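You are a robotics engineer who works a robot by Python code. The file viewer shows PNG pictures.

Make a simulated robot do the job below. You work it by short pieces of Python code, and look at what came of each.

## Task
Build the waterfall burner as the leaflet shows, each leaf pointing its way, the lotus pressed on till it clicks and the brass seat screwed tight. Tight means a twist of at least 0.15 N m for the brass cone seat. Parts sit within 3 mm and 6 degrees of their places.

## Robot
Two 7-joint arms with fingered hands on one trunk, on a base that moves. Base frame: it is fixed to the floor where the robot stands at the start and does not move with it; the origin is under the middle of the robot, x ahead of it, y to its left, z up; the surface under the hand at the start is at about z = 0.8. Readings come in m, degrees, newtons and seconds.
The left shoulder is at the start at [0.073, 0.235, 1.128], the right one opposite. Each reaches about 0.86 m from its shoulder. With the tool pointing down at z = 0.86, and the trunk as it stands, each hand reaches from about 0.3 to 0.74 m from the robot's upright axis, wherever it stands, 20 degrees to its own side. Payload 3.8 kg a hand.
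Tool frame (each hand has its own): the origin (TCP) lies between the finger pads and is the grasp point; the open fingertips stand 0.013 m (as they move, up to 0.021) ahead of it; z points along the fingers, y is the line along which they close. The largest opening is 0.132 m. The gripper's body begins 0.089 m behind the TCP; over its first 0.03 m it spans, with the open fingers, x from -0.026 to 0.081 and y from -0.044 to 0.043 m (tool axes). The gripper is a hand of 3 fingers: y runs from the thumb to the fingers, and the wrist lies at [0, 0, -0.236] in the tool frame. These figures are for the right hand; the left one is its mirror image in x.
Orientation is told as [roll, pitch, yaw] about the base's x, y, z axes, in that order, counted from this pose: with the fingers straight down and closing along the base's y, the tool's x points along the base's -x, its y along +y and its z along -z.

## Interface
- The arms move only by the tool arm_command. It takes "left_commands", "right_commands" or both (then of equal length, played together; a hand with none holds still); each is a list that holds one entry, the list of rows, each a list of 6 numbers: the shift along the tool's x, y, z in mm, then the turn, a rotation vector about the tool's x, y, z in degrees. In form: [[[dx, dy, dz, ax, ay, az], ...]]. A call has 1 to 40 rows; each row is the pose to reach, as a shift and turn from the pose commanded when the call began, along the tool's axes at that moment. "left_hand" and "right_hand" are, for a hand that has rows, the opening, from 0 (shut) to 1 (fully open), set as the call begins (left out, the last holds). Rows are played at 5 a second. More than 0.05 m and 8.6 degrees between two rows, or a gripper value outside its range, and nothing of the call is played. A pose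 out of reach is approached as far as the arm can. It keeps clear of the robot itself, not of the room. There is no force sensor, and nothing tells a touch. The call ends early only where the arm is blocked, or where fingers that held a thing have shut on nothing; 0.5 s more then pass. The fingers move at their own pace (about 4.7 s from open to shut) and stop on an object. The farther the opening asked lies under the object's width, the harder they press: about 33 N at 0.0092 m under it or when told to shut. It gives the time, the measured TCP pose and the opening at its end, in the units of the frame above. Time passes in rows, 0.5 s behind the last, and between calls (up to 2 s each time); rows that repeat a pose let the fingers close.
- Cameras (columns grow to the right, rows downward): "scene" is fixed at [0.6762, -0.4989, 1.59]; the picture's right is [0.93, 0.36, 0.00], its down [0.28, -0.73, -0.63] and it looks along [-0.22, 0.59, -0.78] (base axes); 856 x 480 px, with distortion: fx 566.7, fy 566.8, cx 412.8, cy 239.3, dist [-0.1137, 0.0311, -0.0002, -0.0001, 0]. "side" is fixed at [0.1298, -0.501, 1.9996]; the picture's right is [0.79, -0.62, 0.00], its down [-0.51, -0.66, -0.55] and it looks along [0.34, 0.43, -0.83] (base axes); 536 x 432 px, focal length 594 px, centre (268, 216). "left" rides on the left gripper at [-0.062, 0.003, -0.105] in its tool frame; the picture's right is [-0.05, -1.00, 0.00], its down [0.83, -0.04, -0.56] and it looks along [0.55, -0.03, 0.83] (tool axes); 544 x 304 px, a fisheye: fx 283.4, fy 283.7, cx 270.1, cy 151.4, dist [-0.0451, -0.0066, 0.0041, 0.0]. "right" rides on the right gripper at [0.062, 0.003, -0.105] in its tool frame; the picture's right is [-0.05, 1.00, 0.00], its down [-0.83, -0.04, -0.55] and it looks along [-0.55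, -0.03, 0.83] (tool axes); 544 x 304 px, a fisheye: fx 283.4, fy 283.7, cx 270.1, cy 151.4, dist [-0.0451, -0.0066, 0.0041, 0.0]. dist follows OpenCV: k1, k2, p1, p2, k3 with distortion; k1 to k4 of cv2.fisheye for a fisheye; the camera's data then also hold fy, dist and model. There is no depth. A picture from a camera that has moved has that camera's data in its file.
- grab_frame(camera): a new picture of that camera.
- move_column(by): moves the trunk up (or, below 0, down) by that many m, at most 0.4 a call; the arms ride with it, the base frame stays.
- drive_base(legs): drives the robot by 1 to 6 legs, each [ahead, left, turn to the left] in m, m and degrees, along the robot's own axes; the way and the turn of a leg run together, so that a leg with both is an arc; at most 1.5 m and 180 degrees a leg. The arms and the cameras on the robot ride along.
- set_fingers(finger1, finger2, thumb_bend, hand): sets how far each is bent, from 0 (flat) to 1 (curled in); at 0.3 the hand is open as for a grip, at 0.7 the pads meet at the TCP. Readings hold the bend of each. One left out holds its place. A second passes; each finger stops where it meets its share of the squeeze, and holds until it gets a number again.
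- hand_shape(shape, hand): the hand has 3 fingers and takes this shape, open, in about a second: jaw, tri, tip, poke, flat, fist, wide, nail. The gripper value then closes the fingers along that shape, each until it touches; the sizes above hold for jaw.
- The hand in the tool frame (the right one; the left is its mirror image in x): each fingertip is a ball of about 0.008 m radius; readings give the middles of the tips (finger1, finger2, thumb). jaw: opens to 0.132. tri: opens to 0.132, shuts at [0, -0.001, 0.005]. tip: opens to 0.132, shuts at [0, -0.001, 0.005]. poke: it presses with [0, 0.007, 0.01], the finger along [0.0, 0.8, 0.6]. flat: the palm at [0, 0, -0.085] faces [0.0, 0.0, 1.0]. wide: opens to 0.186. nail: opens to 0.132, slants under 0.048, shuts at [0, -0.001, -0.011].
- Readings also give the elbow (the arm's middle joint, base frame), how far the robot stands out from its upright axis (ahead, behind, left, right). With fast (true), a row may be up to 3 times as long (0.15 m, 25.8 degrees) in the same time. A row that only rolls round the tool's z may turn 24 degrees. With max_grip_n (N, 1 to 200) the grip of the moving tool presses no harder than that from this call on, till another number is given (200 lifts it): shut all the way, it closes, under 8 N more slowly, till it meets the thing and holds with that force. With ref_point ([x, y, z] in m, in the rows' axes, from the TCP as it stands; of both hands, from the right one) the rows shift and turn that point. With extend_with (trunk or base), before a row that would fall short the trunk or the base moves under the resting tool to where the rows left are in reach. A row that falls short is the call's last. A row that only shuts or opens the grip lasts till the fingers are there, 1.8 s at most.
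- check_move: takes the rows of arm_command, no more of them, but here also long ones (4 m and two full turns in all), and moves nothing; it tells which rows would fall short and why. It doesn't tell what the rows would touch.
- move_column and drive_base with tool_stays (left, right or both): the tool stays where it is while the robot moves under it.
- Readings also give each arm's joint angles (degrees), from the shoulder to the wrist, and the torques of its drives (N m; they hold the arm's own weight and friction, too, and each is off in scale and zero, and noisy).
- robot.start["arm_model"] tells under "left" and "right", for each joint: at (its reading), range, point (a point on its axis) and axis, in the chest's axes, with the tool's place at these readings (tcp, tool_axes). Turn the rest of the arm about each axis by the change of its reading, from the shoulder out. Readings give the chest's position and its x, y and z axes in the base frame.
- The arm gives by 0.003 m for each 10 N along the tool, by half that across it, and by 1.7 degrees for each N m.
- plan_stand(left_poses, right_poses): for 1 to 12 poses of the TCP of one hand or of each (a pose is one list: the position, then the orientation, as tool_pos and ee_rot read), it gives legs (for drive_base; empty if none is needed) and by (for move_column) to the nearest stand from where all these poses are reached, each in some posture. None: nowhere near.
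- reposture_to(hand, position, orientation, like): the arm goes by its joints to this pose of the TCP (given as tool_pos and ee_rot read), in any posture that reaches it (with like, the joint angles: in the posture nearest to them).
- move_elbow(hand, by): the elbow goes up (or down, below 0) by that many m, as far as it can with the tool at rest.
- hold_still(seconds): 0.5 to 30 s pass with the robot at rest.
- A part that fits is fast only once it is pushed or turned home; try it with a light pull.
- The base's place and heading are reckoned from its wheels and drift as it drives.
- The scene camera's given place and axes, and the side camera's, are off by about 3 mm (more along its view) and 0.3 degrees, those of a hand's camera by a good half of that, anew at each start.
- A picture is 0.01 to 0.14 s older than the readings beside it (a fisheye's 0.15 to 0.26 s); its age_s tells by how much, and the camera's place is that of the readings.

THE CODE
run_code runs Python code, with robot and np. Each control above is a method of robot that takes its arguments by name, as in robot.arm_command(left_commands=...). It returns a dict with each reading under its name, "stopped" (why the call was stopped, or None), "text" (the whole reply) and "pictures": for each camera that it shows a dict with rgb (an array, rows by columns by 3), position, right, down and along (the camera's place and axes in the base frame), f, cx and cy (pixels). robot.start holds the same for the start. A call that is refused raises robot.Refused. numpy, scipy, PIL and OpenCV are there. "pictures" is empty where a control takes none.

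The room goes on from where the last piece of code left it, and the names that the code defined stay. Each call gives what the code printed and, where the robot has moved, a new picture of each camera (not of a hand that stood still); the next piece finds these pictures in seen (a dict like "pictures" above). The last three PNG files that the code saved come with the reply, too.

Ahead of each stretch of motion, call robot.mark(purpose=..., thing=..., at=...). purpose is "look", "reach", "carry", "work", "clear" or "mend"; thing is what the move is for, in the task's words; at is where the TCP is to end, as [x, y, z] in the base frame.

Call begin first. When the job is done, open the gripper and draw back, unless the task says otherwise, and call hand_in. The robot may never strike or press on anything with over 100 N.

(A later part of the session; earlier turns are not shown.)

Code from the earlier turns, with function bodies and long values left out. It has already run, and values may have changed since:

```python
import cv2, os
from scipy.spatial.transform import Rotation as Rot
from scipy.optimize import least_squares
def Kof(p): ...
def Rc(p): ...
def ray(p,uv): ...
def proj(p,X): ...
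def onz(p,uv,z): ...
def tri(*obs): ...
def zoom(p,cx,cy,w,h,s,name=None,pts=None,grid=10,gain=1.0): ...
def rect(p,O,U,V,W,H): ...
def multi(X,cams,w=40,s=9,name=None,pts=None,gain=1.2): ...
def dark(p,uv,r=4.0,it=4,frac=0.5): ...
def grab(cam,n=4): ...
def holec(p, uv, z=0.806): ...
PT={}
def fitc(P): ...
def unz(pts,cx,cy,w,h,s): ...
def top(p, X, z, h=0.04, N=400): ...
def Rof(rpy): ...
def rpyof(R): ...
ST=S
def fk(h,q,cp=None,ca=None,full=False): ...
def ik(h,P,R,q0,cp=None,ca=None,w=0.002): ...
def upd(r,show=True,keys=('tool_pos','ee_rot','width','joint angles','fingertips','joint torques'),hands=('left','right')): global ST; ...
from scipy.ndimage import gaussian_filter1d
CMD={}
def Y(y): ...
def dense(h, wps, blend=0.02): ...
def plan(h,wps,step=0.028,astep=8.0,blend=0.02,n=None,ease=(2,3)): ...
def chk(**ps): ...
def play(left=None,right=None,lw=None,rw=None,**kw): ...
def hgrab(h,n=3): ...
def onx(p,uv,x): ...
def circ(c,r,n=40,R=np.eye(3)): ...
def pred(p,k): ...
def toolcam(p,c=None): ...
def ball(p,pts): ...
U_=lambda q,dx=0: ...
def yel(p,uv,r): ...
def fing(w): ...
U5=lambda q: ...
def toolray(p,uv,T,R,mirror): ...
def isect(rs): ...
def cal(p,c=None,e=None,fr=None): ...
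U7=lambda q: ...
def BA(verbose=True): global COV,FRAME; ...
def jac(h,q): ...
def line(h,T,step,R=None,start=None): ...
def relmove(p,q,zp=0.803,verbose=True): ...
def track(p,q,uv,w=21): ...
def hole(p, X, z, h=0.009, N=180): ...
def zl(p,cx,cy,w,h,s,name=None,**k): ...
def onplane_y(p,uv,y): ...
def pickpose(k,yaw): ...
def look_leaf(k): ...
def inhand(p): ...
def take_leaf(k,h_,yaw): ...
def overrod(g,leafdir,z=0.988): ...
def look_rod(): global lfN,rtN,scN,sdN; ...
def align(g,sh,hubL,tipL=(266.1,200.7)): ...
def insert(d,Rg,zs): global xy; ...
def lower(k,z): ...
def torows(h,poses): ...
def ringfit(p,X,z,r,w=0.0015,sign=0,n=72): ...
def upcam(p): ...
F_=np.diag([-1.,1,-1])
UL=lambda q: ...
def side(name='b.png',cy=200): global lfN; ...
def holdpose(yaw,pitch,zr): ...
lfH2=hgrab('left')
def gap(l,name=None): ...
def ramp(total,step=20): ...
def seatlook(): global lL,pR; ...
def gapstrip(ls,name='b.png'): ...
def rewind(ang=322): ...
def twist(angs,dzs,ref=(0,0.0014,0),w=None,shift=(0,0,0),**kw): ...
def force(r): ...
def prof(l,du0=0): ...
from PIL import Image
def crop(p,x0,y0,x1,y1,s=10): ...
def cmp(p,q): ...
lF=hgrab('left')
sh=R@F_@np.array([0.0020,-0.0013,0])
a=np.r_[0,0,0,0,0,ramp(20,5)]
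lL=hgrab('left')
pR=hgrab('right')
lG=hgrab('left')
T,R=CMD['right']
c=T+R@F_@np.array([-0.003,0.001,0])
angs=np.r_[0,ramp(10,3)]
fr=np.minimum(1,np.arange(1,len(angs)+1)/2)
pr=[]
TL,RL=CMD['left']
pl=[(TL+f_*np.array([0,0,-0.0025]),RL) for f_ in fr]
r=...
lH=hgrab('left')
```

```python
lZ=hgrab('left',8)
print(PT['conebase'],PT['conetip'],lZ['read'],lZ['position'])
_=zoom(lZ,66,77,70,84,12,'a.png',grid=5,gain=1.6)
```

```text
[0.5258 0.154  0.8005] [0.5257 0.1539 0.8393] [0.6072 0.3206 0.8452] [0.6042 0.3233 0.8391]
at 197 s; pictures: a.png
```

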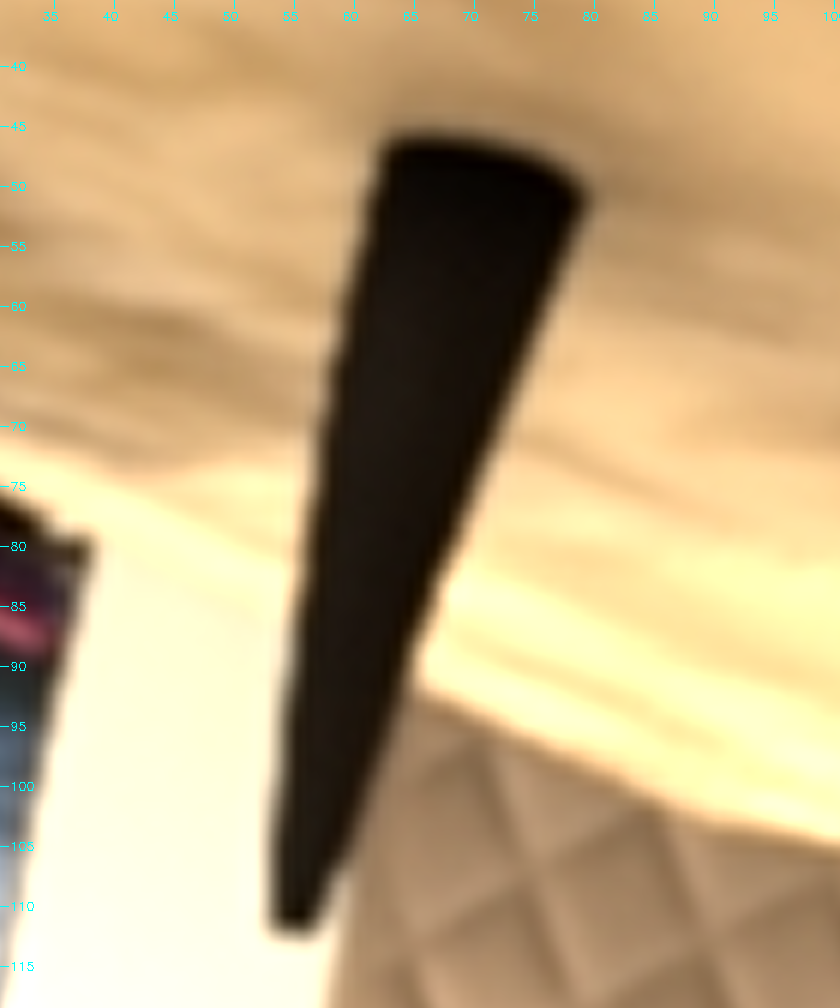

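```python
pz=dict(lZ);pz['position']=lZ['read'];pz=cal(pz)
C0=np.array([0.5258,0.1539,0.8005]);v=C0-pz['position'];v[2]=0;v/=np.linalg.norm(v);u=np.cross([0,0,1],v)
us=np.arange(-0.016,0.016,0.0001);hs=np.arange(-0.006,0.048,0.002)
g=(pz['rgb'].astype(np.float32)).mean(2)
for gam in (1,):
  for h in hs:
    Q=C0+np.outer(us,u)+[0,0,h];q=proj(pz,Q).astype(np.float32);pr=cv2.remap(g**gam,q[None,:,0],q[None,:,1],cv2.INTER_CUBIC)[0]
    gd=gaussian_filter1d(pr,3,order=1);i,j=gd.argmin(),gd.argmax()
    print(round(h*1000),'r',round((us[j]-us[i])*500,2),'c',round((us[j]+us[i])*500,2),'min',pr.min().round())
```

```text
-6 r 7.25 c -1.45 min 93.0
-4 r 8.3 c 0.8 min 86.0
-2 r 8.8 c 2.9 min 80.0
0 r 5.95 c 0.65 min 4.0
2 r 6.4 c 1.0 min 2.0
4 r 6.35 c 0.95 min 4.0
6 r 6.05 c 1.05 min 6.0
8 r 5.9 c 1.0 min 6.0
10 r 5.7 c 0.9 min 7.0
12 r 5.6 c 0.8 min 8.0
14 r 5.2 c 0.9 min 8.0
16 r 5.1 c 0.8 min 8.0
18 r 4.75 c 0.95 min 8.0
20 r 4.65 c 0.85 min 7.0
22 r 4.15 c 0.85 min 8.0
24 r 4.0 c 0.8 min 9.0
26 r 3.7 c 0.8 min 9.0
28 r -6.5 c -9.0 min 10.0
30 r -6.5 c -9.0 min 12.0
32 r -6.75 c -8.75 min 12.0
34 r -6.95 c -8.65 min 11.0
36 r -6.9 c -8.6 min 12.0
38 r 1.85 c 0.55 min 13.0
40 r 1.45 c 0.65 min 8.0
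42 r -9.45 c -5.95 min 74.0
44 r -9.5 c -6.0 min 75.0
46 r -9.5 c -6.0 min 83.0
at 197 s; pictures: none, as the robot has not moved
```

```python
T,R=CMD['right'];TL,RL=CMD['left']
robot.mark(purpose='clear',thing='brass seat',at=[0.657,0.147,0.980])
T1=T+[0.0003,0.002,0]
pr=[(T,R),(T+(T1-T)*0.5,R),(T1,R),(T1,R),(T1+[0,0,0.003],R),(T1+[0,0,0.010],R),(T1+[0,0,0.020],R),(T1+[-0.001,0,0.028],R),(T1+[-0.002,0,0.032],R)]
pl=[(TL+[0,dy,dz],RL) for dy,dz in [(0,0.001),(0,0.0025),(0,0.004),(0,0.006),(0,0.009),(0.001,0.015),(0.004,0.023),(0.009,0.030),(0.014,0.035)]]
r=play(left=pl,right=pr,rw=0.032/0.132)
```

```text
t 199.2 stopped None
left tool_pos=[0.6437, 0.2227, 0.8624] ee_rot=[13.3, 53.9, 119.6] width=0.0503 joint angles=[68.1, 60.9, -52.9, 103.8, -78.4, 38.9, 62.4] fingertips=[[-0.0122, 0.0336, 0.0056], [0.0117, 0.0335, 0.0049], [-0.0004, -0.0345, 0.0035]] joint torques=[9.8, 7.9, 6.12, 1.39, 0.37, -0.84, -0.08]
right tool_pos=[0.6567, 0.1471, 0.9814] ee_rot=[-0.1, 0.3, -105.1] width=0.0314 joint angles=[113.6, 39.6, -69.3, 79.7, 96.2, -97.3, 80.8] fingertips=[[0.0122, 0.0238, 0.0061], [-0.0118, 0.0232, 0.0045], [-0.0002, -0.0249, 0.0035]] joint torques=[17.37, 3.63, 5.92, -0.53, 0.2, 0.05, -0.07]
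left cmd [0.6445 0.2226 0.8635] err [-0.8  0.1 -1.1] [nan nan nan] fk [-1.5 -0.5  0.3] rot [ 0.02 -0.16  0.18] chest [0.1468, 0.1783, 1.1193]
right cmd [0.656  0.1464 0.9796] err [0.7 0.7 1.8] [nan nan nan] fk [-0.2  0.3  2.2] rot [ 0.32  0.02 -0.1 ] chest [0.1468, 0.1783, 1.1193]
at 199 s; pictures: scene, right, left, side
```

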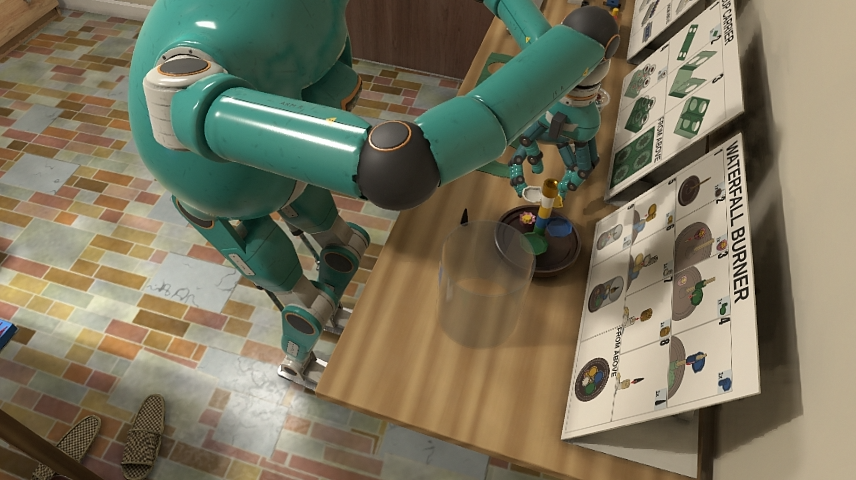

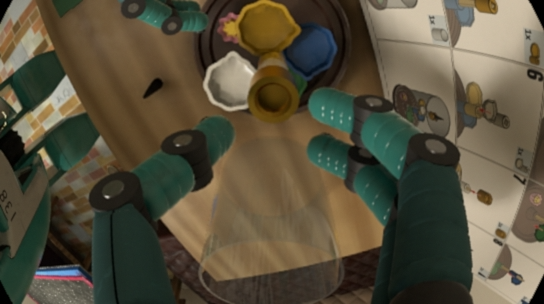

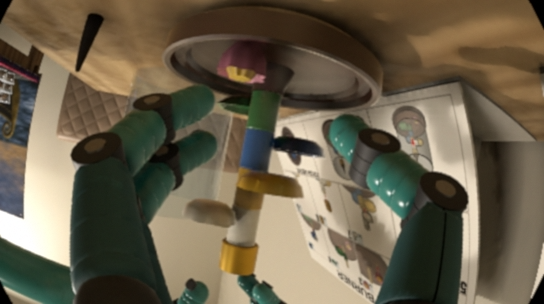

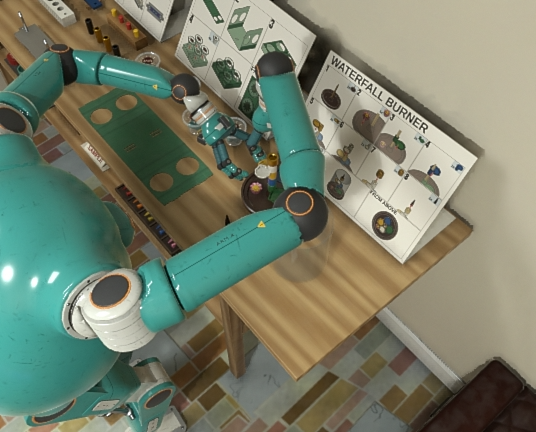

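```python
pS=hgrab('right');lS=hgrab('left')
T,R=CMD['right'];zz=0.953-0.9805
s=ringfit(upcam(pS),[0.0,0.001],zz,0.013,sign=0);print(s,T+R@F_@s[0])
s_=ringfit(upcam(pS),s[0],zz,0.0095,w=0.001,sign=0);print(s_,T+R@F_@s_[0])
pu=upcam(pS);q=proj(pu,s[0]);_=zoom(pu,q[0],q[1]-30,200,150,6,'a.png',pts=proj(pu,circ(s[0],s[1],20)),gain=1.5)
RC=Y(-90);CONE=np.array([0.5250,0.1520,0.8005]);GC=CONE-RC@np.array([0,0.0033,0])
pr=plan('right',[([0.525,0.152,0.975],RC),([GC[0]-0.004,GC[1],0.92],RC),([GC[0],GC[1],0.868],RC)],blend=0.04);pr.append(pr[-1])
RW=Rof([0,50,100])
pl=plan('left',[([0.635,0.305,0.915],RW)],n=len(pr)-1);pl.append(pl[-1])
print(np.array([p for p,_ in pr]))
chk(right=pr,left=pl)
q=ST['right_joint angles']
for p,R_ in pr+[(GC+[0,0,0.014],RC)]:
    q,e=ik('right',p,R_,q)
P,_,pts=fk('right',q,full=True);print(q.round(),pts.round(3))
```

```text
(array([-0.0004,  0.0014, -0.0275]), np.float64(0.01365), np.float64(0.56)) [0.6575 0.1464 0.9521]
(array([-0.0015,  0.0014, -0.0275]), np.float64(0.00956), np.float64(0.51)) [0.6577 0.1475 0.9521]
[[0.6471 0.1468 0.9793]
 [0.6292 0.1475 0.9787]
 [0.6024 0.1487 0.9777]
 [0.5756 0.1498 0.9768]
 [0.5488 0.151  0.9746]
 [0.5269 0.1518 0.9609]
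 [0.5204 0.152  0.935 ]
 [0.5193 0.152  0.9082]
 [0.5203 0.152  0.8881]
 [0.5212 0.152  0.8747]
 [0.5217 0.152  0.868 ]
 [0.5217 0.152  0.868 ]]
{'right': 12, 'left': 12} every row is in reach
left fingertips at the last pose, as now bent (base frame): [[0.601, 0.302, 0.902], [0.605, 0.287, 0.92], [0.67, 0.307, 0.912]]
right fingertips at the last pose, as now bent (base frame): [[0.546, 0.165, 0.863], [0.545, 0.141, 0.864], [0.497, 0.153, 0.865]]
[ 98.  41. -78. 112.  81. -84.  92.] [[ 0.165  0.004  1.112]
 [ 0.192 -0.058  1.125]
 [ 0.282 -0.092  1.115]
 [ 0.502 -0.144  1.085]
 [ 0.528 -0.049  1.071]
 [ 0.522  0.152  1.051]
 [ 0.522  0.152  0.996]]
at 199 s; pictures: scene, side, a.png
```

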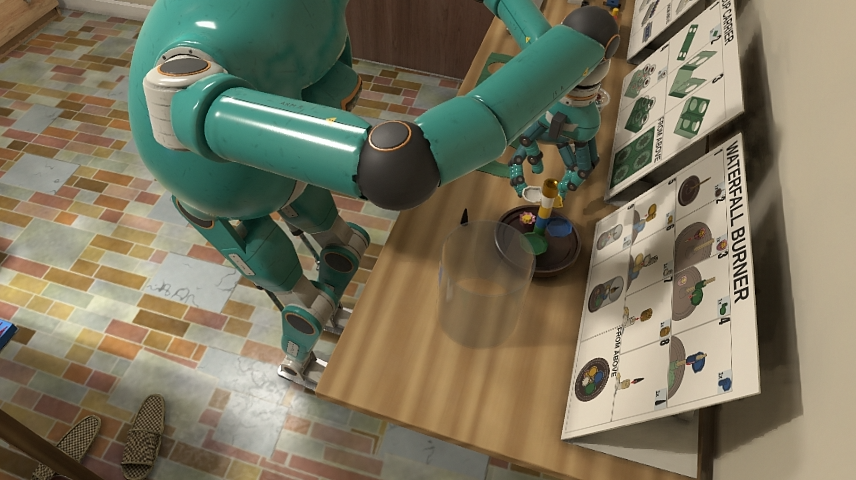

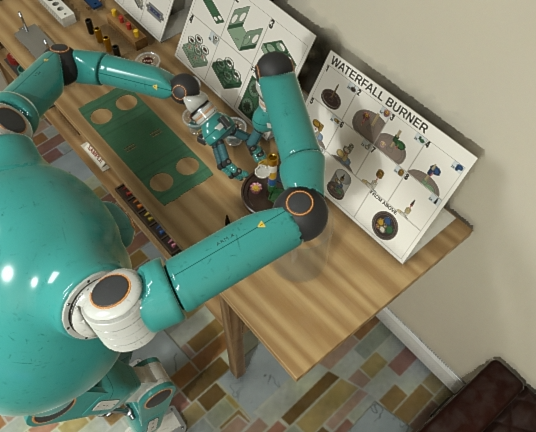

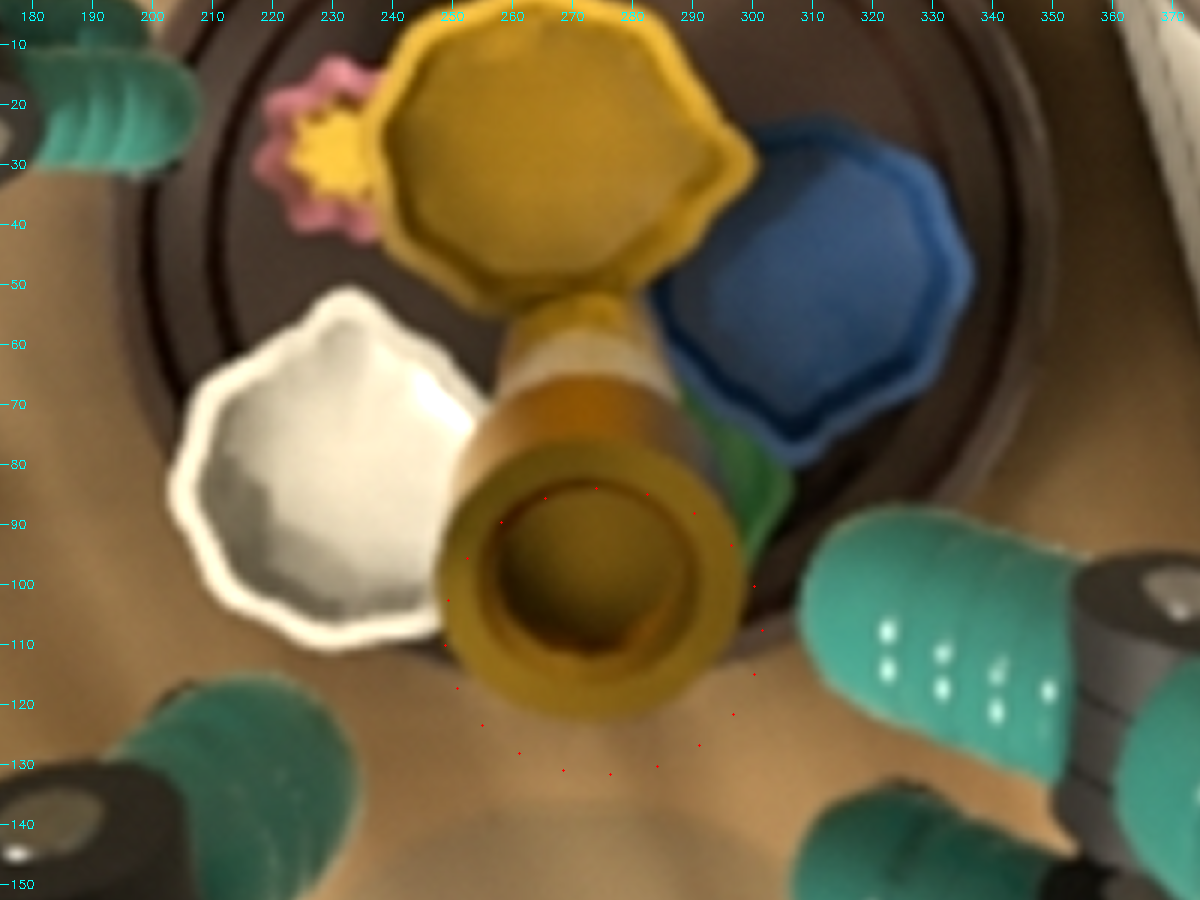

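```python
X0=onz(pu,(273,100),zz);s=ringfit(pu,X0,zz,0.013,sign=0);SEAT=T+R@F_@s[0];print(s,SEAT)
for zz_ in(-0.025,-0.0275,-0.030): 
    s_=ringfit(pu,onz(pu,(273,100),zz_),zz_,0.013,sign=0);print(s_,T+R@F_@s_[0])
zd=0.821-0.9805;d=ringfit(pu,s[0],zd,0.075,w=0.003,sign=0);print('dish',d,T+R@F_@d[0])
_=zoom(pu,273,70,200,140,6,'a.png',pts=np.vstack([proj(pu,circ(s[0],s[1],20)),proj(pu,circ(d[0],d[1],60))]),gain=1.5)
robot.mark(purpose='reach',thing='incense cone',at=[float(GC[0]),float(GC[1]),0.815])
r=play(left=pl,right=pr,rw=0.026/0.132)
```

```text
(array([-0.0054,  0.0005, -0.0275]), np.float64(0.01321), np.float64(0.15)) [0.6578 0.1515 0.9521]
(array([-0.0065,  0.0005, -0.025 ]), np.float64(0.01293), np.float64(0.14)) [0.6581 0.1526 0.9546]
(array([-0.0054,  0.0005, -0.0275]), np.float64(0.01321), np.float64(0.15)) [0.6578 0.1515 0.9521]
(array([-0.0043,  0.0004, -0.03  ]), np.float64(0.01345), np.float64(0.14)) [0.6575 0.1505 0.9496]
dish (array([-0.0047,  0.0005, -0.1595]), np.float64(0.07652), np.float64(1.63)) [0.6577 0.1508 0.8201]
t 201.8 stopped None
left tool_pos=[0.6356, 0.3051, 0.9158] ee_rot=[-0.4, 50.0, 99.9] width=0.0502 joint angles=[67.2, 72.1, -44.5, 105.1, -66.6, 51.9, 44.6] fingertips=[[-0.0117, 0.0333, 0.005], [0.0117, 0.0335, 0.0049], [-0.0004, -0.0345, 0.0035]] joint torques=[9.3, 10.12, 5.86, 0.76, 0.46, -0.59, -0.08]
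right tool_pos=[0.5232, 0.1548, 0.8693] ee_rot=[-0.1, -0.2, -90.0] width=0.0244 joint angles=[102.9, 42.7, -74.8, 112.6, 87.8, -87.7, 92.1] fingertips=[[0.0121, 0.0212, 0.0049], [-0.0121, 0.0212, 0.0053], [0.0001, -0.0221, 0.004]] joint torques=[14.28, 2.61, 5.76, 0.59, 0.08, 0.01, -0.03]
left cmd [0.635 0.305 0.915] err [0.6 0.1 0.8] [nan nan nan] fk [-0.6 -1.1 -0. ] rot [ 0.04 -0.25  0.21] chest [0.1467, 0.1784, 1.1196]
right cmd [0.5217 0.152  0.868 ] err [1.5 2.8 1.3] [nan nan nan] fk [-0.4  1.7  1.3] rot [-0.2  0.1 -0. ] chest [0.1467, 0.1784, 1.1196]
at 202 s; pictures: scene, right, left, side, a.png
```

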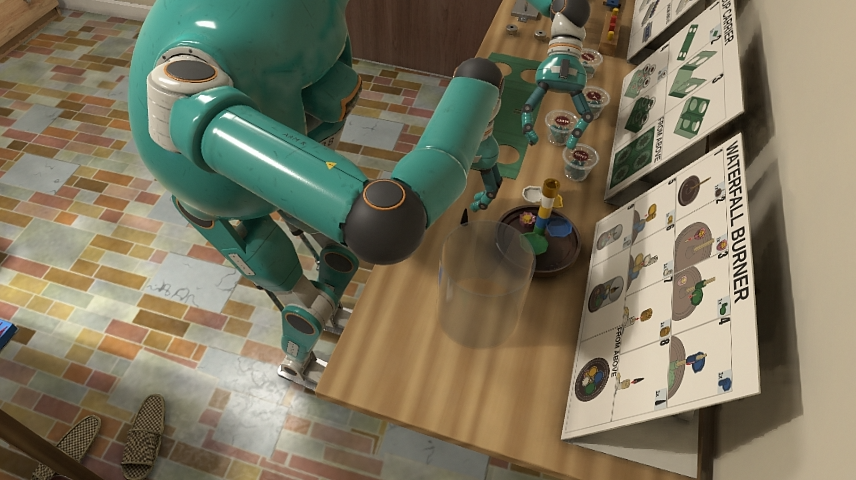

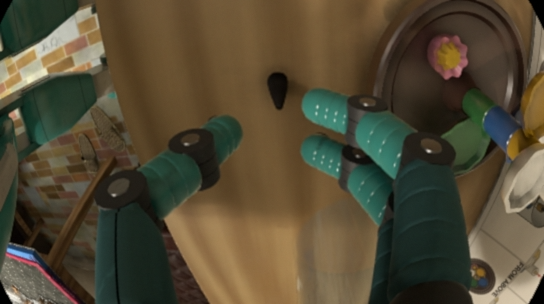

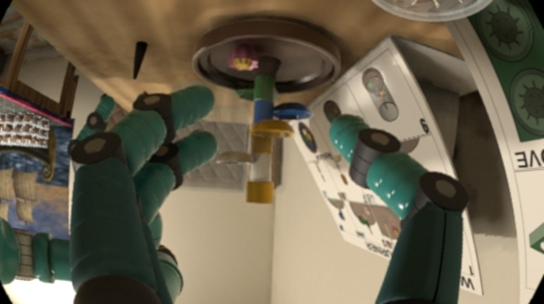

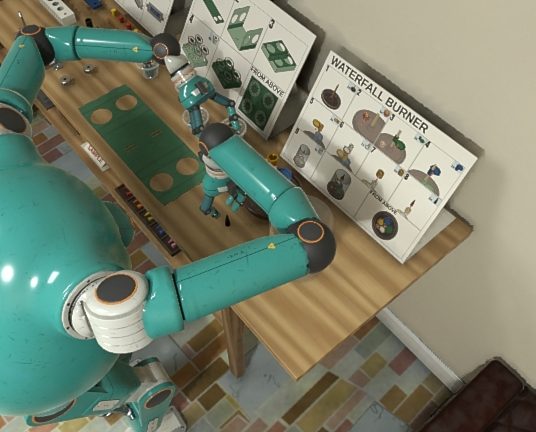

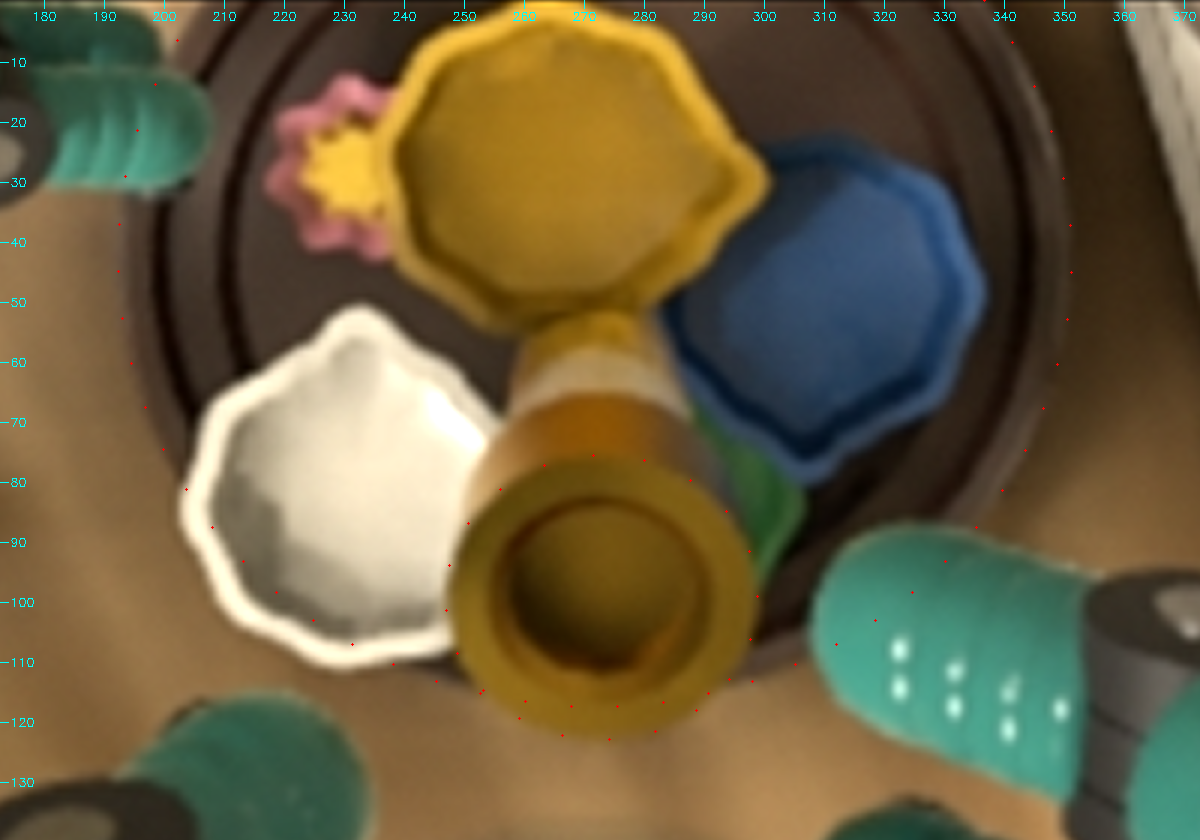

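```python
def conemask(p,base,axis,box,S=8,r0=0.0065,r1=0.0015,H=0.040):
    axis=np.array(axis,float)/np.linalg.norm(axis);e1=np.cross(axis,[0,1,0]);e1/=np.linalg.norm(e1);M=np.c_[e1,np.cross(axis,e1),axis]
    q=proj(p,np.vstack([circ(base,r0,32,M),circ(np.array(base)+axis*H,r1,16,M)]))
    x0,y0,x1,y1=box;m=np.zeros(((y1-y0)*S,(x1-x0)*S),np.uint8)
    h=cv2.convexHull(np.round(((q-[x0,y0]+0.5)*S-0.5)*16).astype(np.int32));cv2.fillConvexPoly(m,h,255,cv2.LINE_8,4)
    m=cv2.GaussianBlur(m.astype(np.float32)/255,(0,0),0.8*S)
    return cv2.resize(m,(x1-x0,y1-y0),interpolation=cv2.INTER_AREA),q
def conefit(p,base,free=(0,1),axis=(0,0,1),name=None):
    q=proj(p,np.vstack([circ(base,0.0065,16),np.array(base)+np.array(axis)*0.04]));box=(*(q.min(0)-6).astype(int),*(q.max(0)+7).astype(int))
    g=p['rgb'][box[1]:box[3],box[0]:box[2]].astype(np.float32).max(2);lo,hi=np.percentile(g,10),np.percentile(g,70);obs=np.clip((hi*0.85-g)/(hi*0.85-lo*1.3),0,1)
    x0=np.r_[np.array(base)*1000,axis[0]*40,axis[1]*40,6.5]
    def full(x):
        y=x0.copy();y[list(free)]=x;return y
    def f(x):
        y=full(x);return (conemask(p,y[:3]/1000,[y[3]/40,y[4]/40,1],box,r0=y[5]/1000)[0]-obs).ravel()
    def jc(x): return np.array([(f(x+e*0.25)-f(x-e*0.25))/0.5 for e in np.eye(len(x))]).T
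    o=least_squares(f,x0[list(free)],jac=jc,loss='soft_l1',f_scale=0.3);y=full(o.x)
    if name: zoom(p,(box[0]+box[2])/2,(box[1]+box[3])/2,90,70,10,name,pts=conemask(p,y[:3]/1000,[y[3]/40,y[4]/40,1],box,r0=y[5]/1000)[1],gain=1.6)
    return y.round(2),round(o.cost,2)
pC=hgrab('right');pu=upcam(pC);zb=0.8005-0.8692
print(conefit(pu,[0,0.0033,zb],name='a.png'))
print(conefit(pu,[0,0.0033,zb],free=(0,1,5)))
print(conefit(pu,[0,0.0033,zb],free=(0,1,3,4,5)))
lW=hgrab('left');_=zoom(lW,230,115,300,220,4,'b.png',gain=1.5)
```

```text
(array([ -0.63,   3.53, -68.7 ,   0.  ,   0.  ,   6.5 ]), np.float64(9.16))
(array([ -0.21,   3.59, -68.7 ,   0.  ,   0.  ,   7.03]), np.float64(6.16))
(array([  0.2 ,   3.79, -68.7 ,  -1.08,  -0.38,   7.26]), np.float64(4.99))
at 202 s; pictures: a.png, b.png
```

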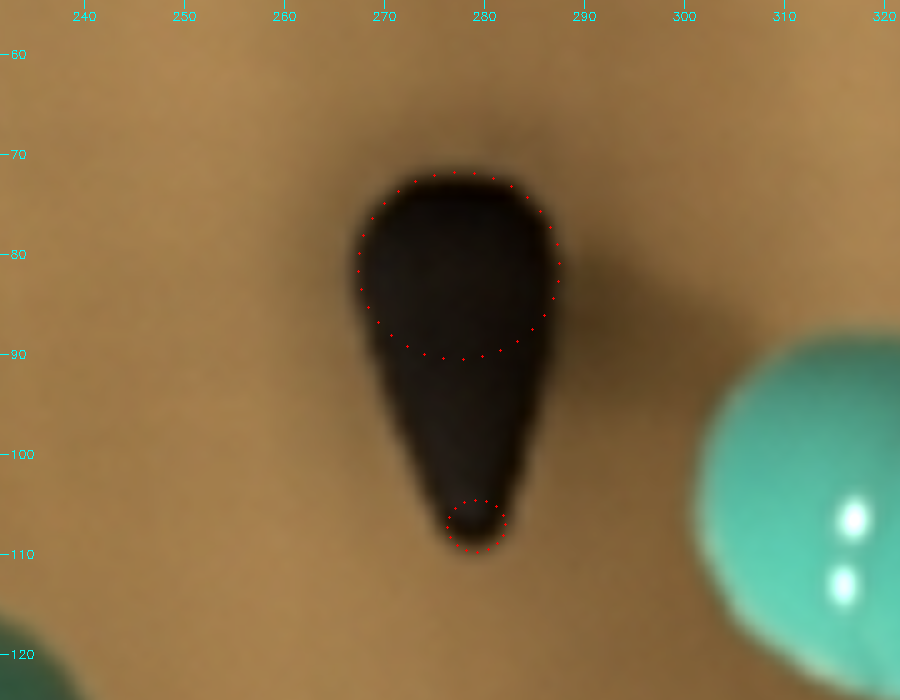

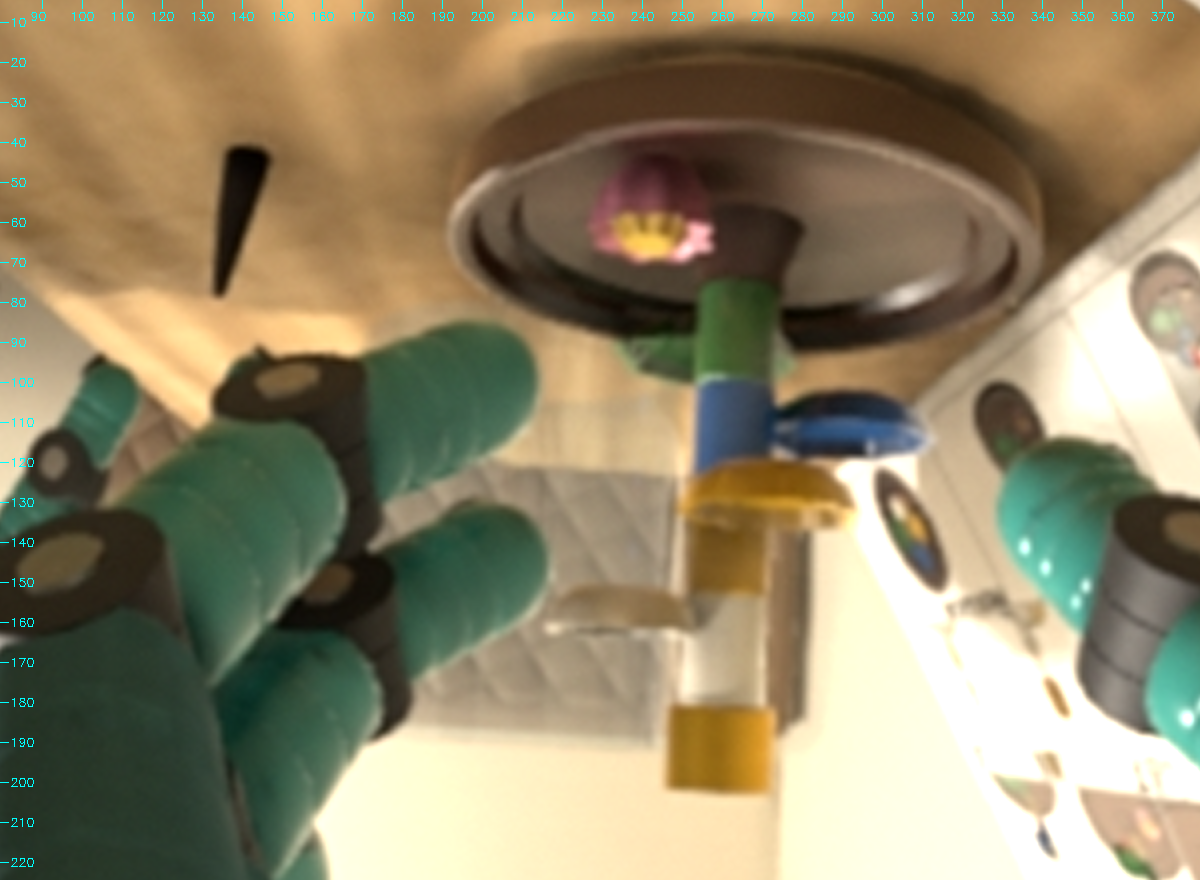

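```python
T,R=CMD['right']
pr=plan('right',[([T[0]+0.0002,T[1],0.8150],R)],step=0.014,ease=(1,3));pr.append(pr[-1])
r=play(right=pr,rw=0.018/0.132)
pC2=hgrab('right');pu=upcam(pC2);zb=0.8005-0.8162
print(conefit(pu,[0,0.0033,zb],name='a.png'))
lW2=hgrab('left',6);_=zoom(lW2,140,65,110,80,10,'b.png',gain=1.6)
```

```text
t 203.3 stopped None
right tool_pos=[0.5218, 0.1539, 0.8154] ee_rot=[-0.1, -0.2, -89.9] width=0.0169 joint angles=[97.9, 40.9, -78.3, 111.1, 81.1, -84.2, 91.6] fingertips=[[0.0133, 0.0176, 0.0051], [-0.012, 0.0171, 0.005], [-0.0006, -0.0173, 0.0031]] joint torques=[14.22, 3.46, 5.64, 1.5, 0.15, 0.03, -0.03]
right cmd [0.5219 0.152  0.815 ] err [-0.1  1.9  0.4] [nan nan nan] fk [0.  1.  1.3] rot [-0.2  0.1  0.1] chest [0.1468, 0.1783, 1.1196]
(array([ -0.16,   3.49, -15.7 ,   0.  ,   0.  ,   6.5 ]), np.float64(82.69))
at 203 s; pictures: scene, right, side, a.png, b.png
```

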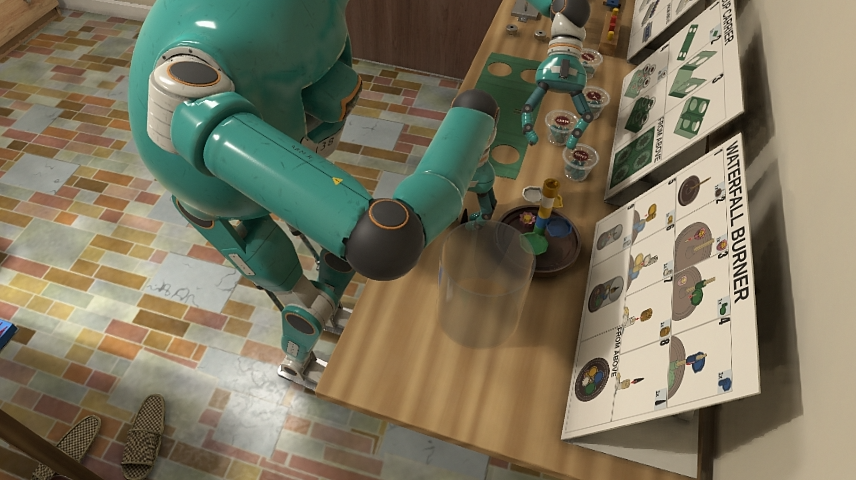

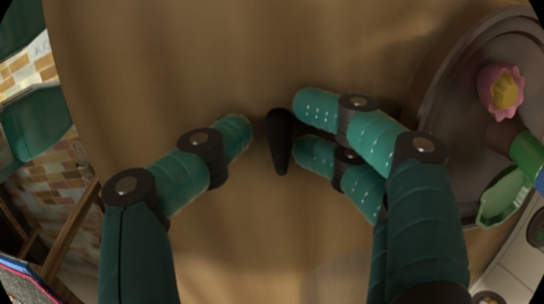

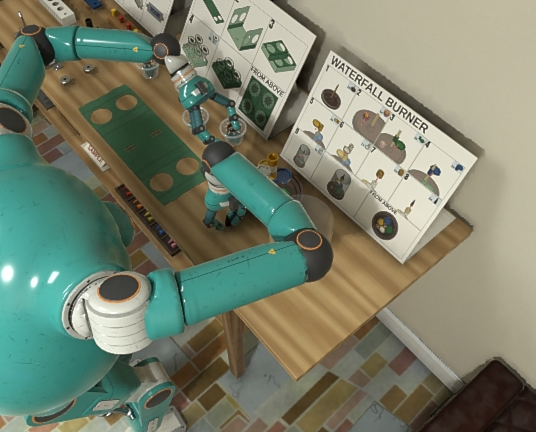

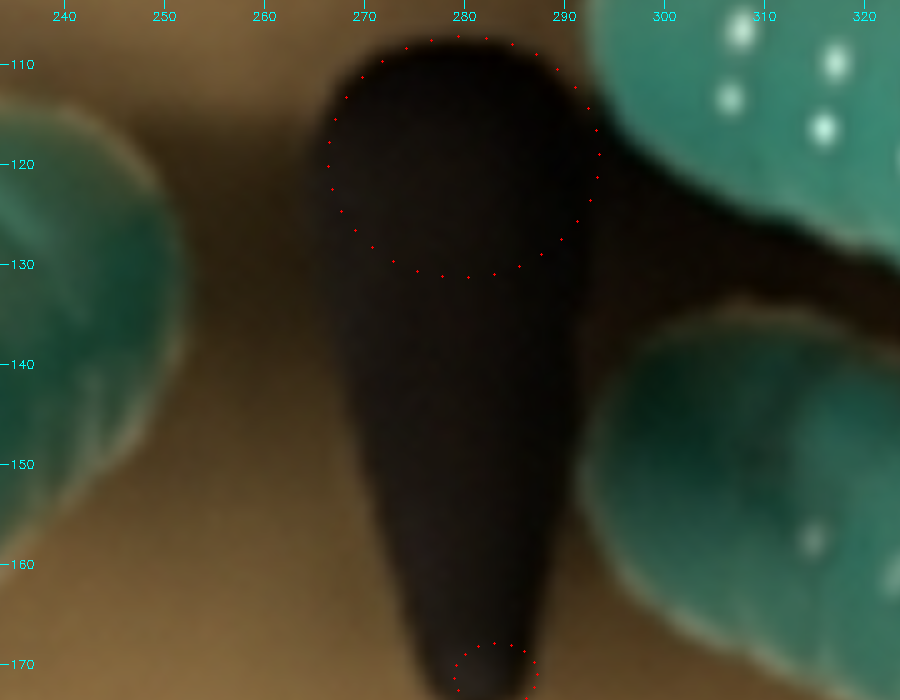

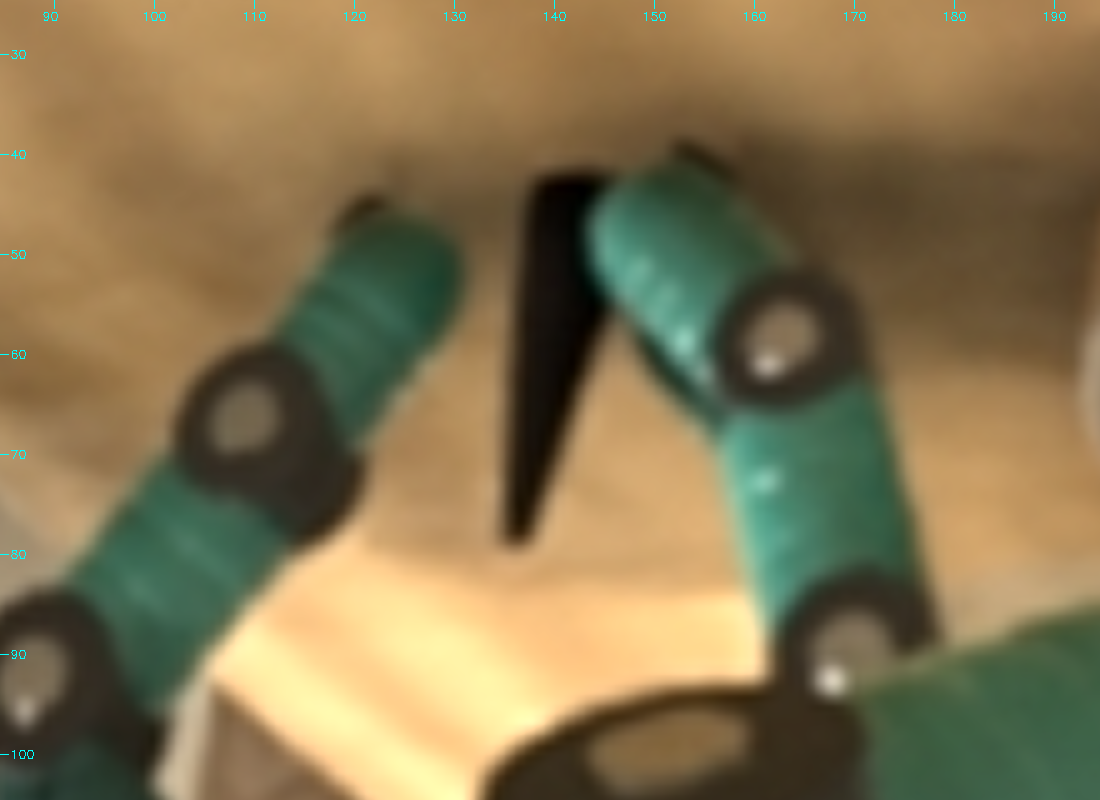

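```python
T,R=CMD['right']
r=play(right=[(T,R)],rw=0.0,max_grip_n=4)
print(r['right_bend'])
pC3=hgrab('right');pu=upcam(pC3)
_=zoom(pu,280,135,130,110,7,'a.png',pts=conemask(pu,[0,0.0033,-0.0157],[0,0,1],(0,0,8,8))[1],gain=2.2)
lW3=hgrab('left',6);_=zoom(lW3,140,65,110,80,10,'b.png',gain=1.6)
```

```text
t 204.8 stopped None
right tool_pos=[0.5218, 0.1537, 0.8157] ee_rot=[-0.1, -0.2, -90.0] width=0.0 joint angles=[97.9, 40.9, -78.3, 111.2, 81.1, -84.2, 91.7] fingertips=[[0.0127, 0.0051, 0.0051], [-0.0119, 0.0092, 0.005], [0.0002, -0.0081, 0.0043]] joint torques=[14.19, 2.93, 5.22, 1.41, 0.24, 0.03, 0.0]
right cmd [0.5219 0.152  0.815 ] err [-0.1  1.7  0.7] [nan nan nan] fk [-0.6  1.1  1.3] rot [-0.2  0.1 -0. ] chest [0.1467, 0.1783, 1.1196]
[0.71, 0.69, 0.7]
at 205 s; pictures: scene, right, side, a.png, b.png
```

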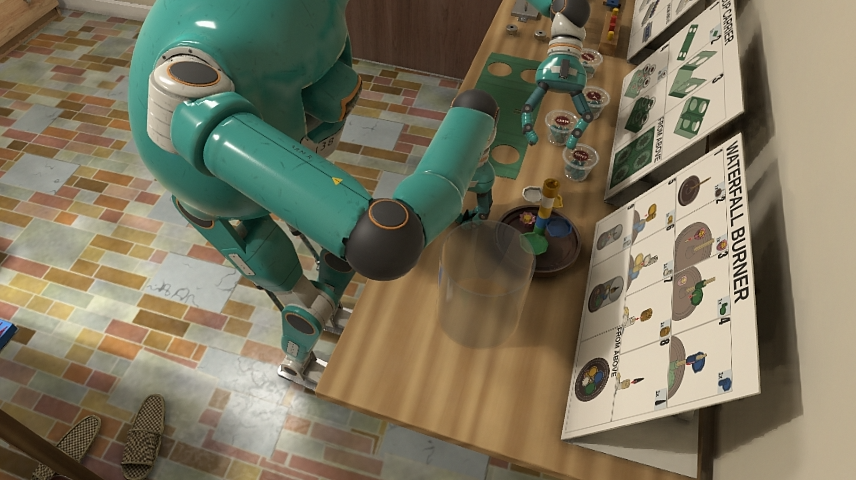

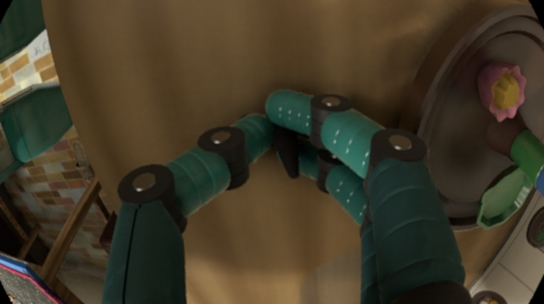

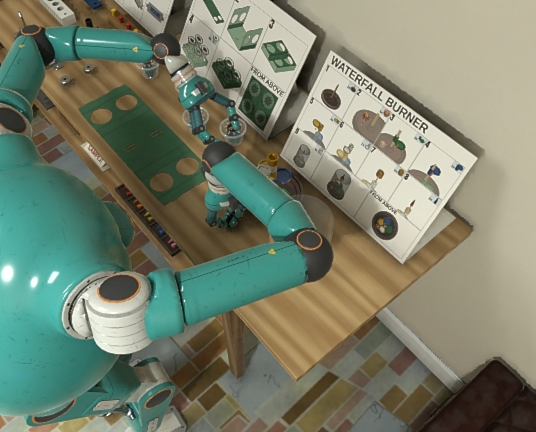

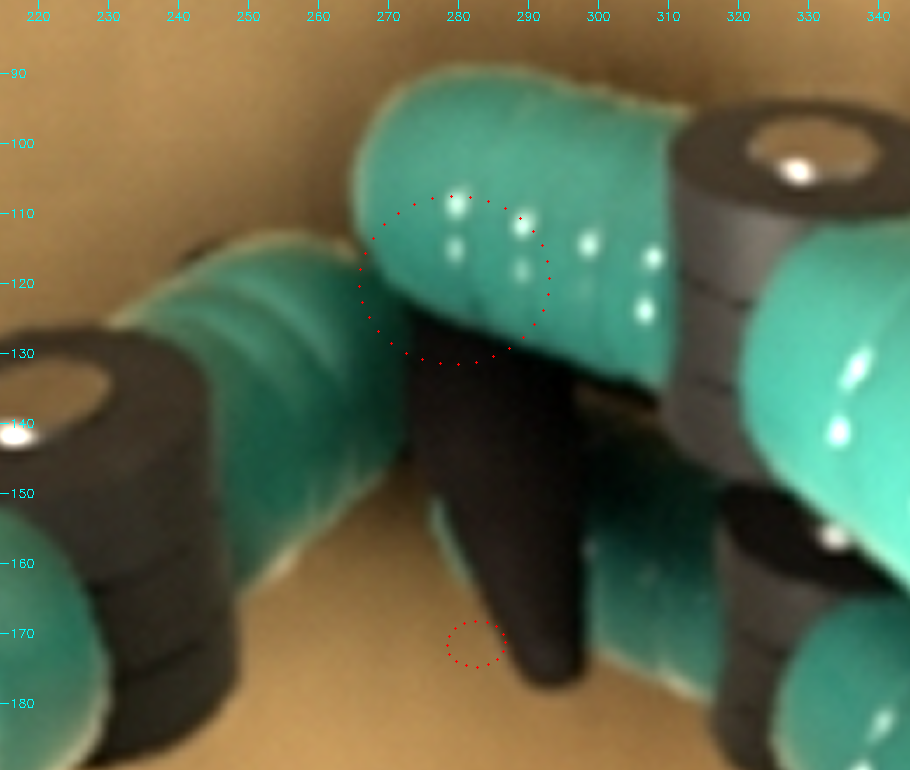

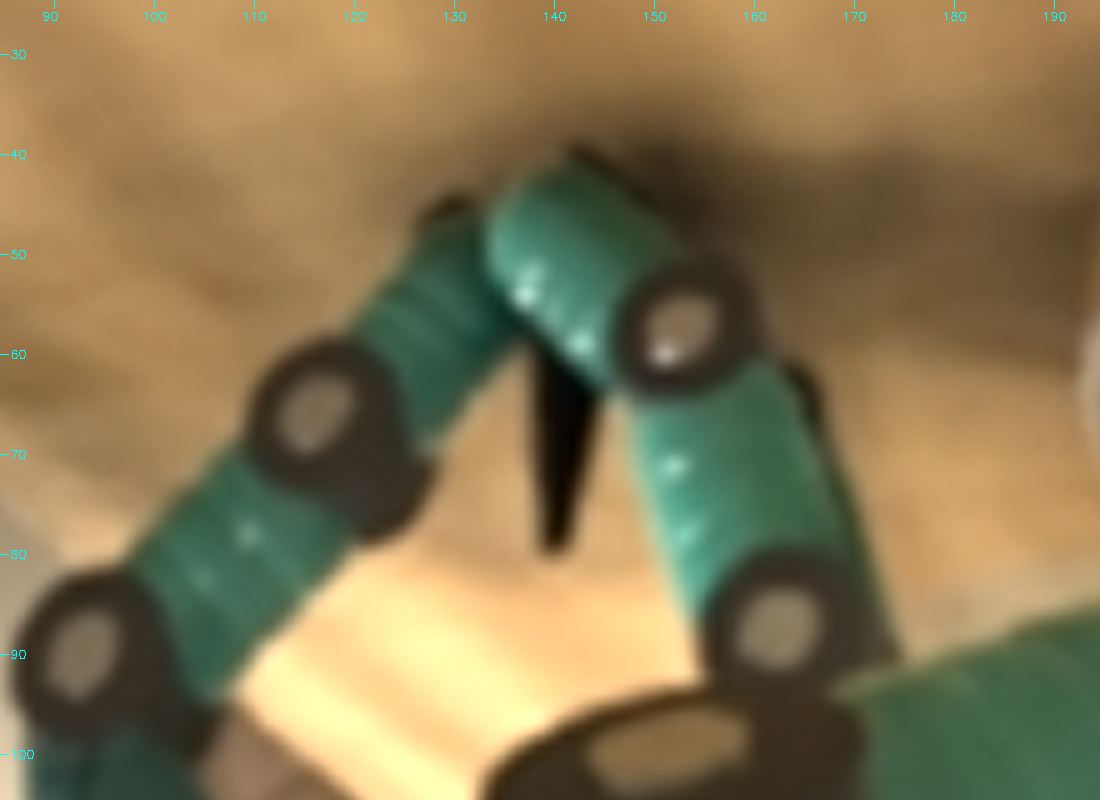

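```python
T,R=CMD['right']
robot.mark(purpose='carry',thing='incense cone',at=[0.654,0.1515,0.967])
r=play(right=[(T+[0,0,z],R) for z in (0.002,0.005,0.009,0.012,0.014)])
pC4=hgrab('right');pu=upcam(pC4)
_=zoom(pu,280,135,130,110,7,'a.png',pts=conemask(pu,[0,0.0033,-0.0157],[0,0,1],(0,0,8,8))[1],gain=2.2)
lW4=hgrab('left',6);_=zoom(lW4,140,65,110,80,10,'b.png',gain=1.6)
sd4=grab('side');sc4=grab('scene');_=multi(T+[0,0,0.014],[cal(sc4),cal(sd4)],w=60,s=10,name='c.png')
```

```text
t 206.0 stopped None
right tool_pos=[0.522, 0.1536, 0.8308] ee_rot=[0.0, -0.2, -90.0] width=0.0 joint angles=[99.0, 41.4, -77.1, 111.8, 82.8, -85.4, 91.9] fingertips=[[0.0127, 0.0051, 0.0051], [-0.0119, 0.0092, 0.005], [0.0002, -0.0081, 0.0043]] joint torques=[15.47, 2.24, 5.94, 0.69, 0.27, -0.13, 0.01]
right cmd [0.5219 0.152  0.829 ] err [0.1 1.6 1.8] [nan nan nan] fk [-1.1  1.1  1.6] rot [-0.2 -0.  -0. ] chest [0.1468, 0.1783, 1.1196]
at 206 s; pictures: scene, right, side, a.png, b.png, c.png
```

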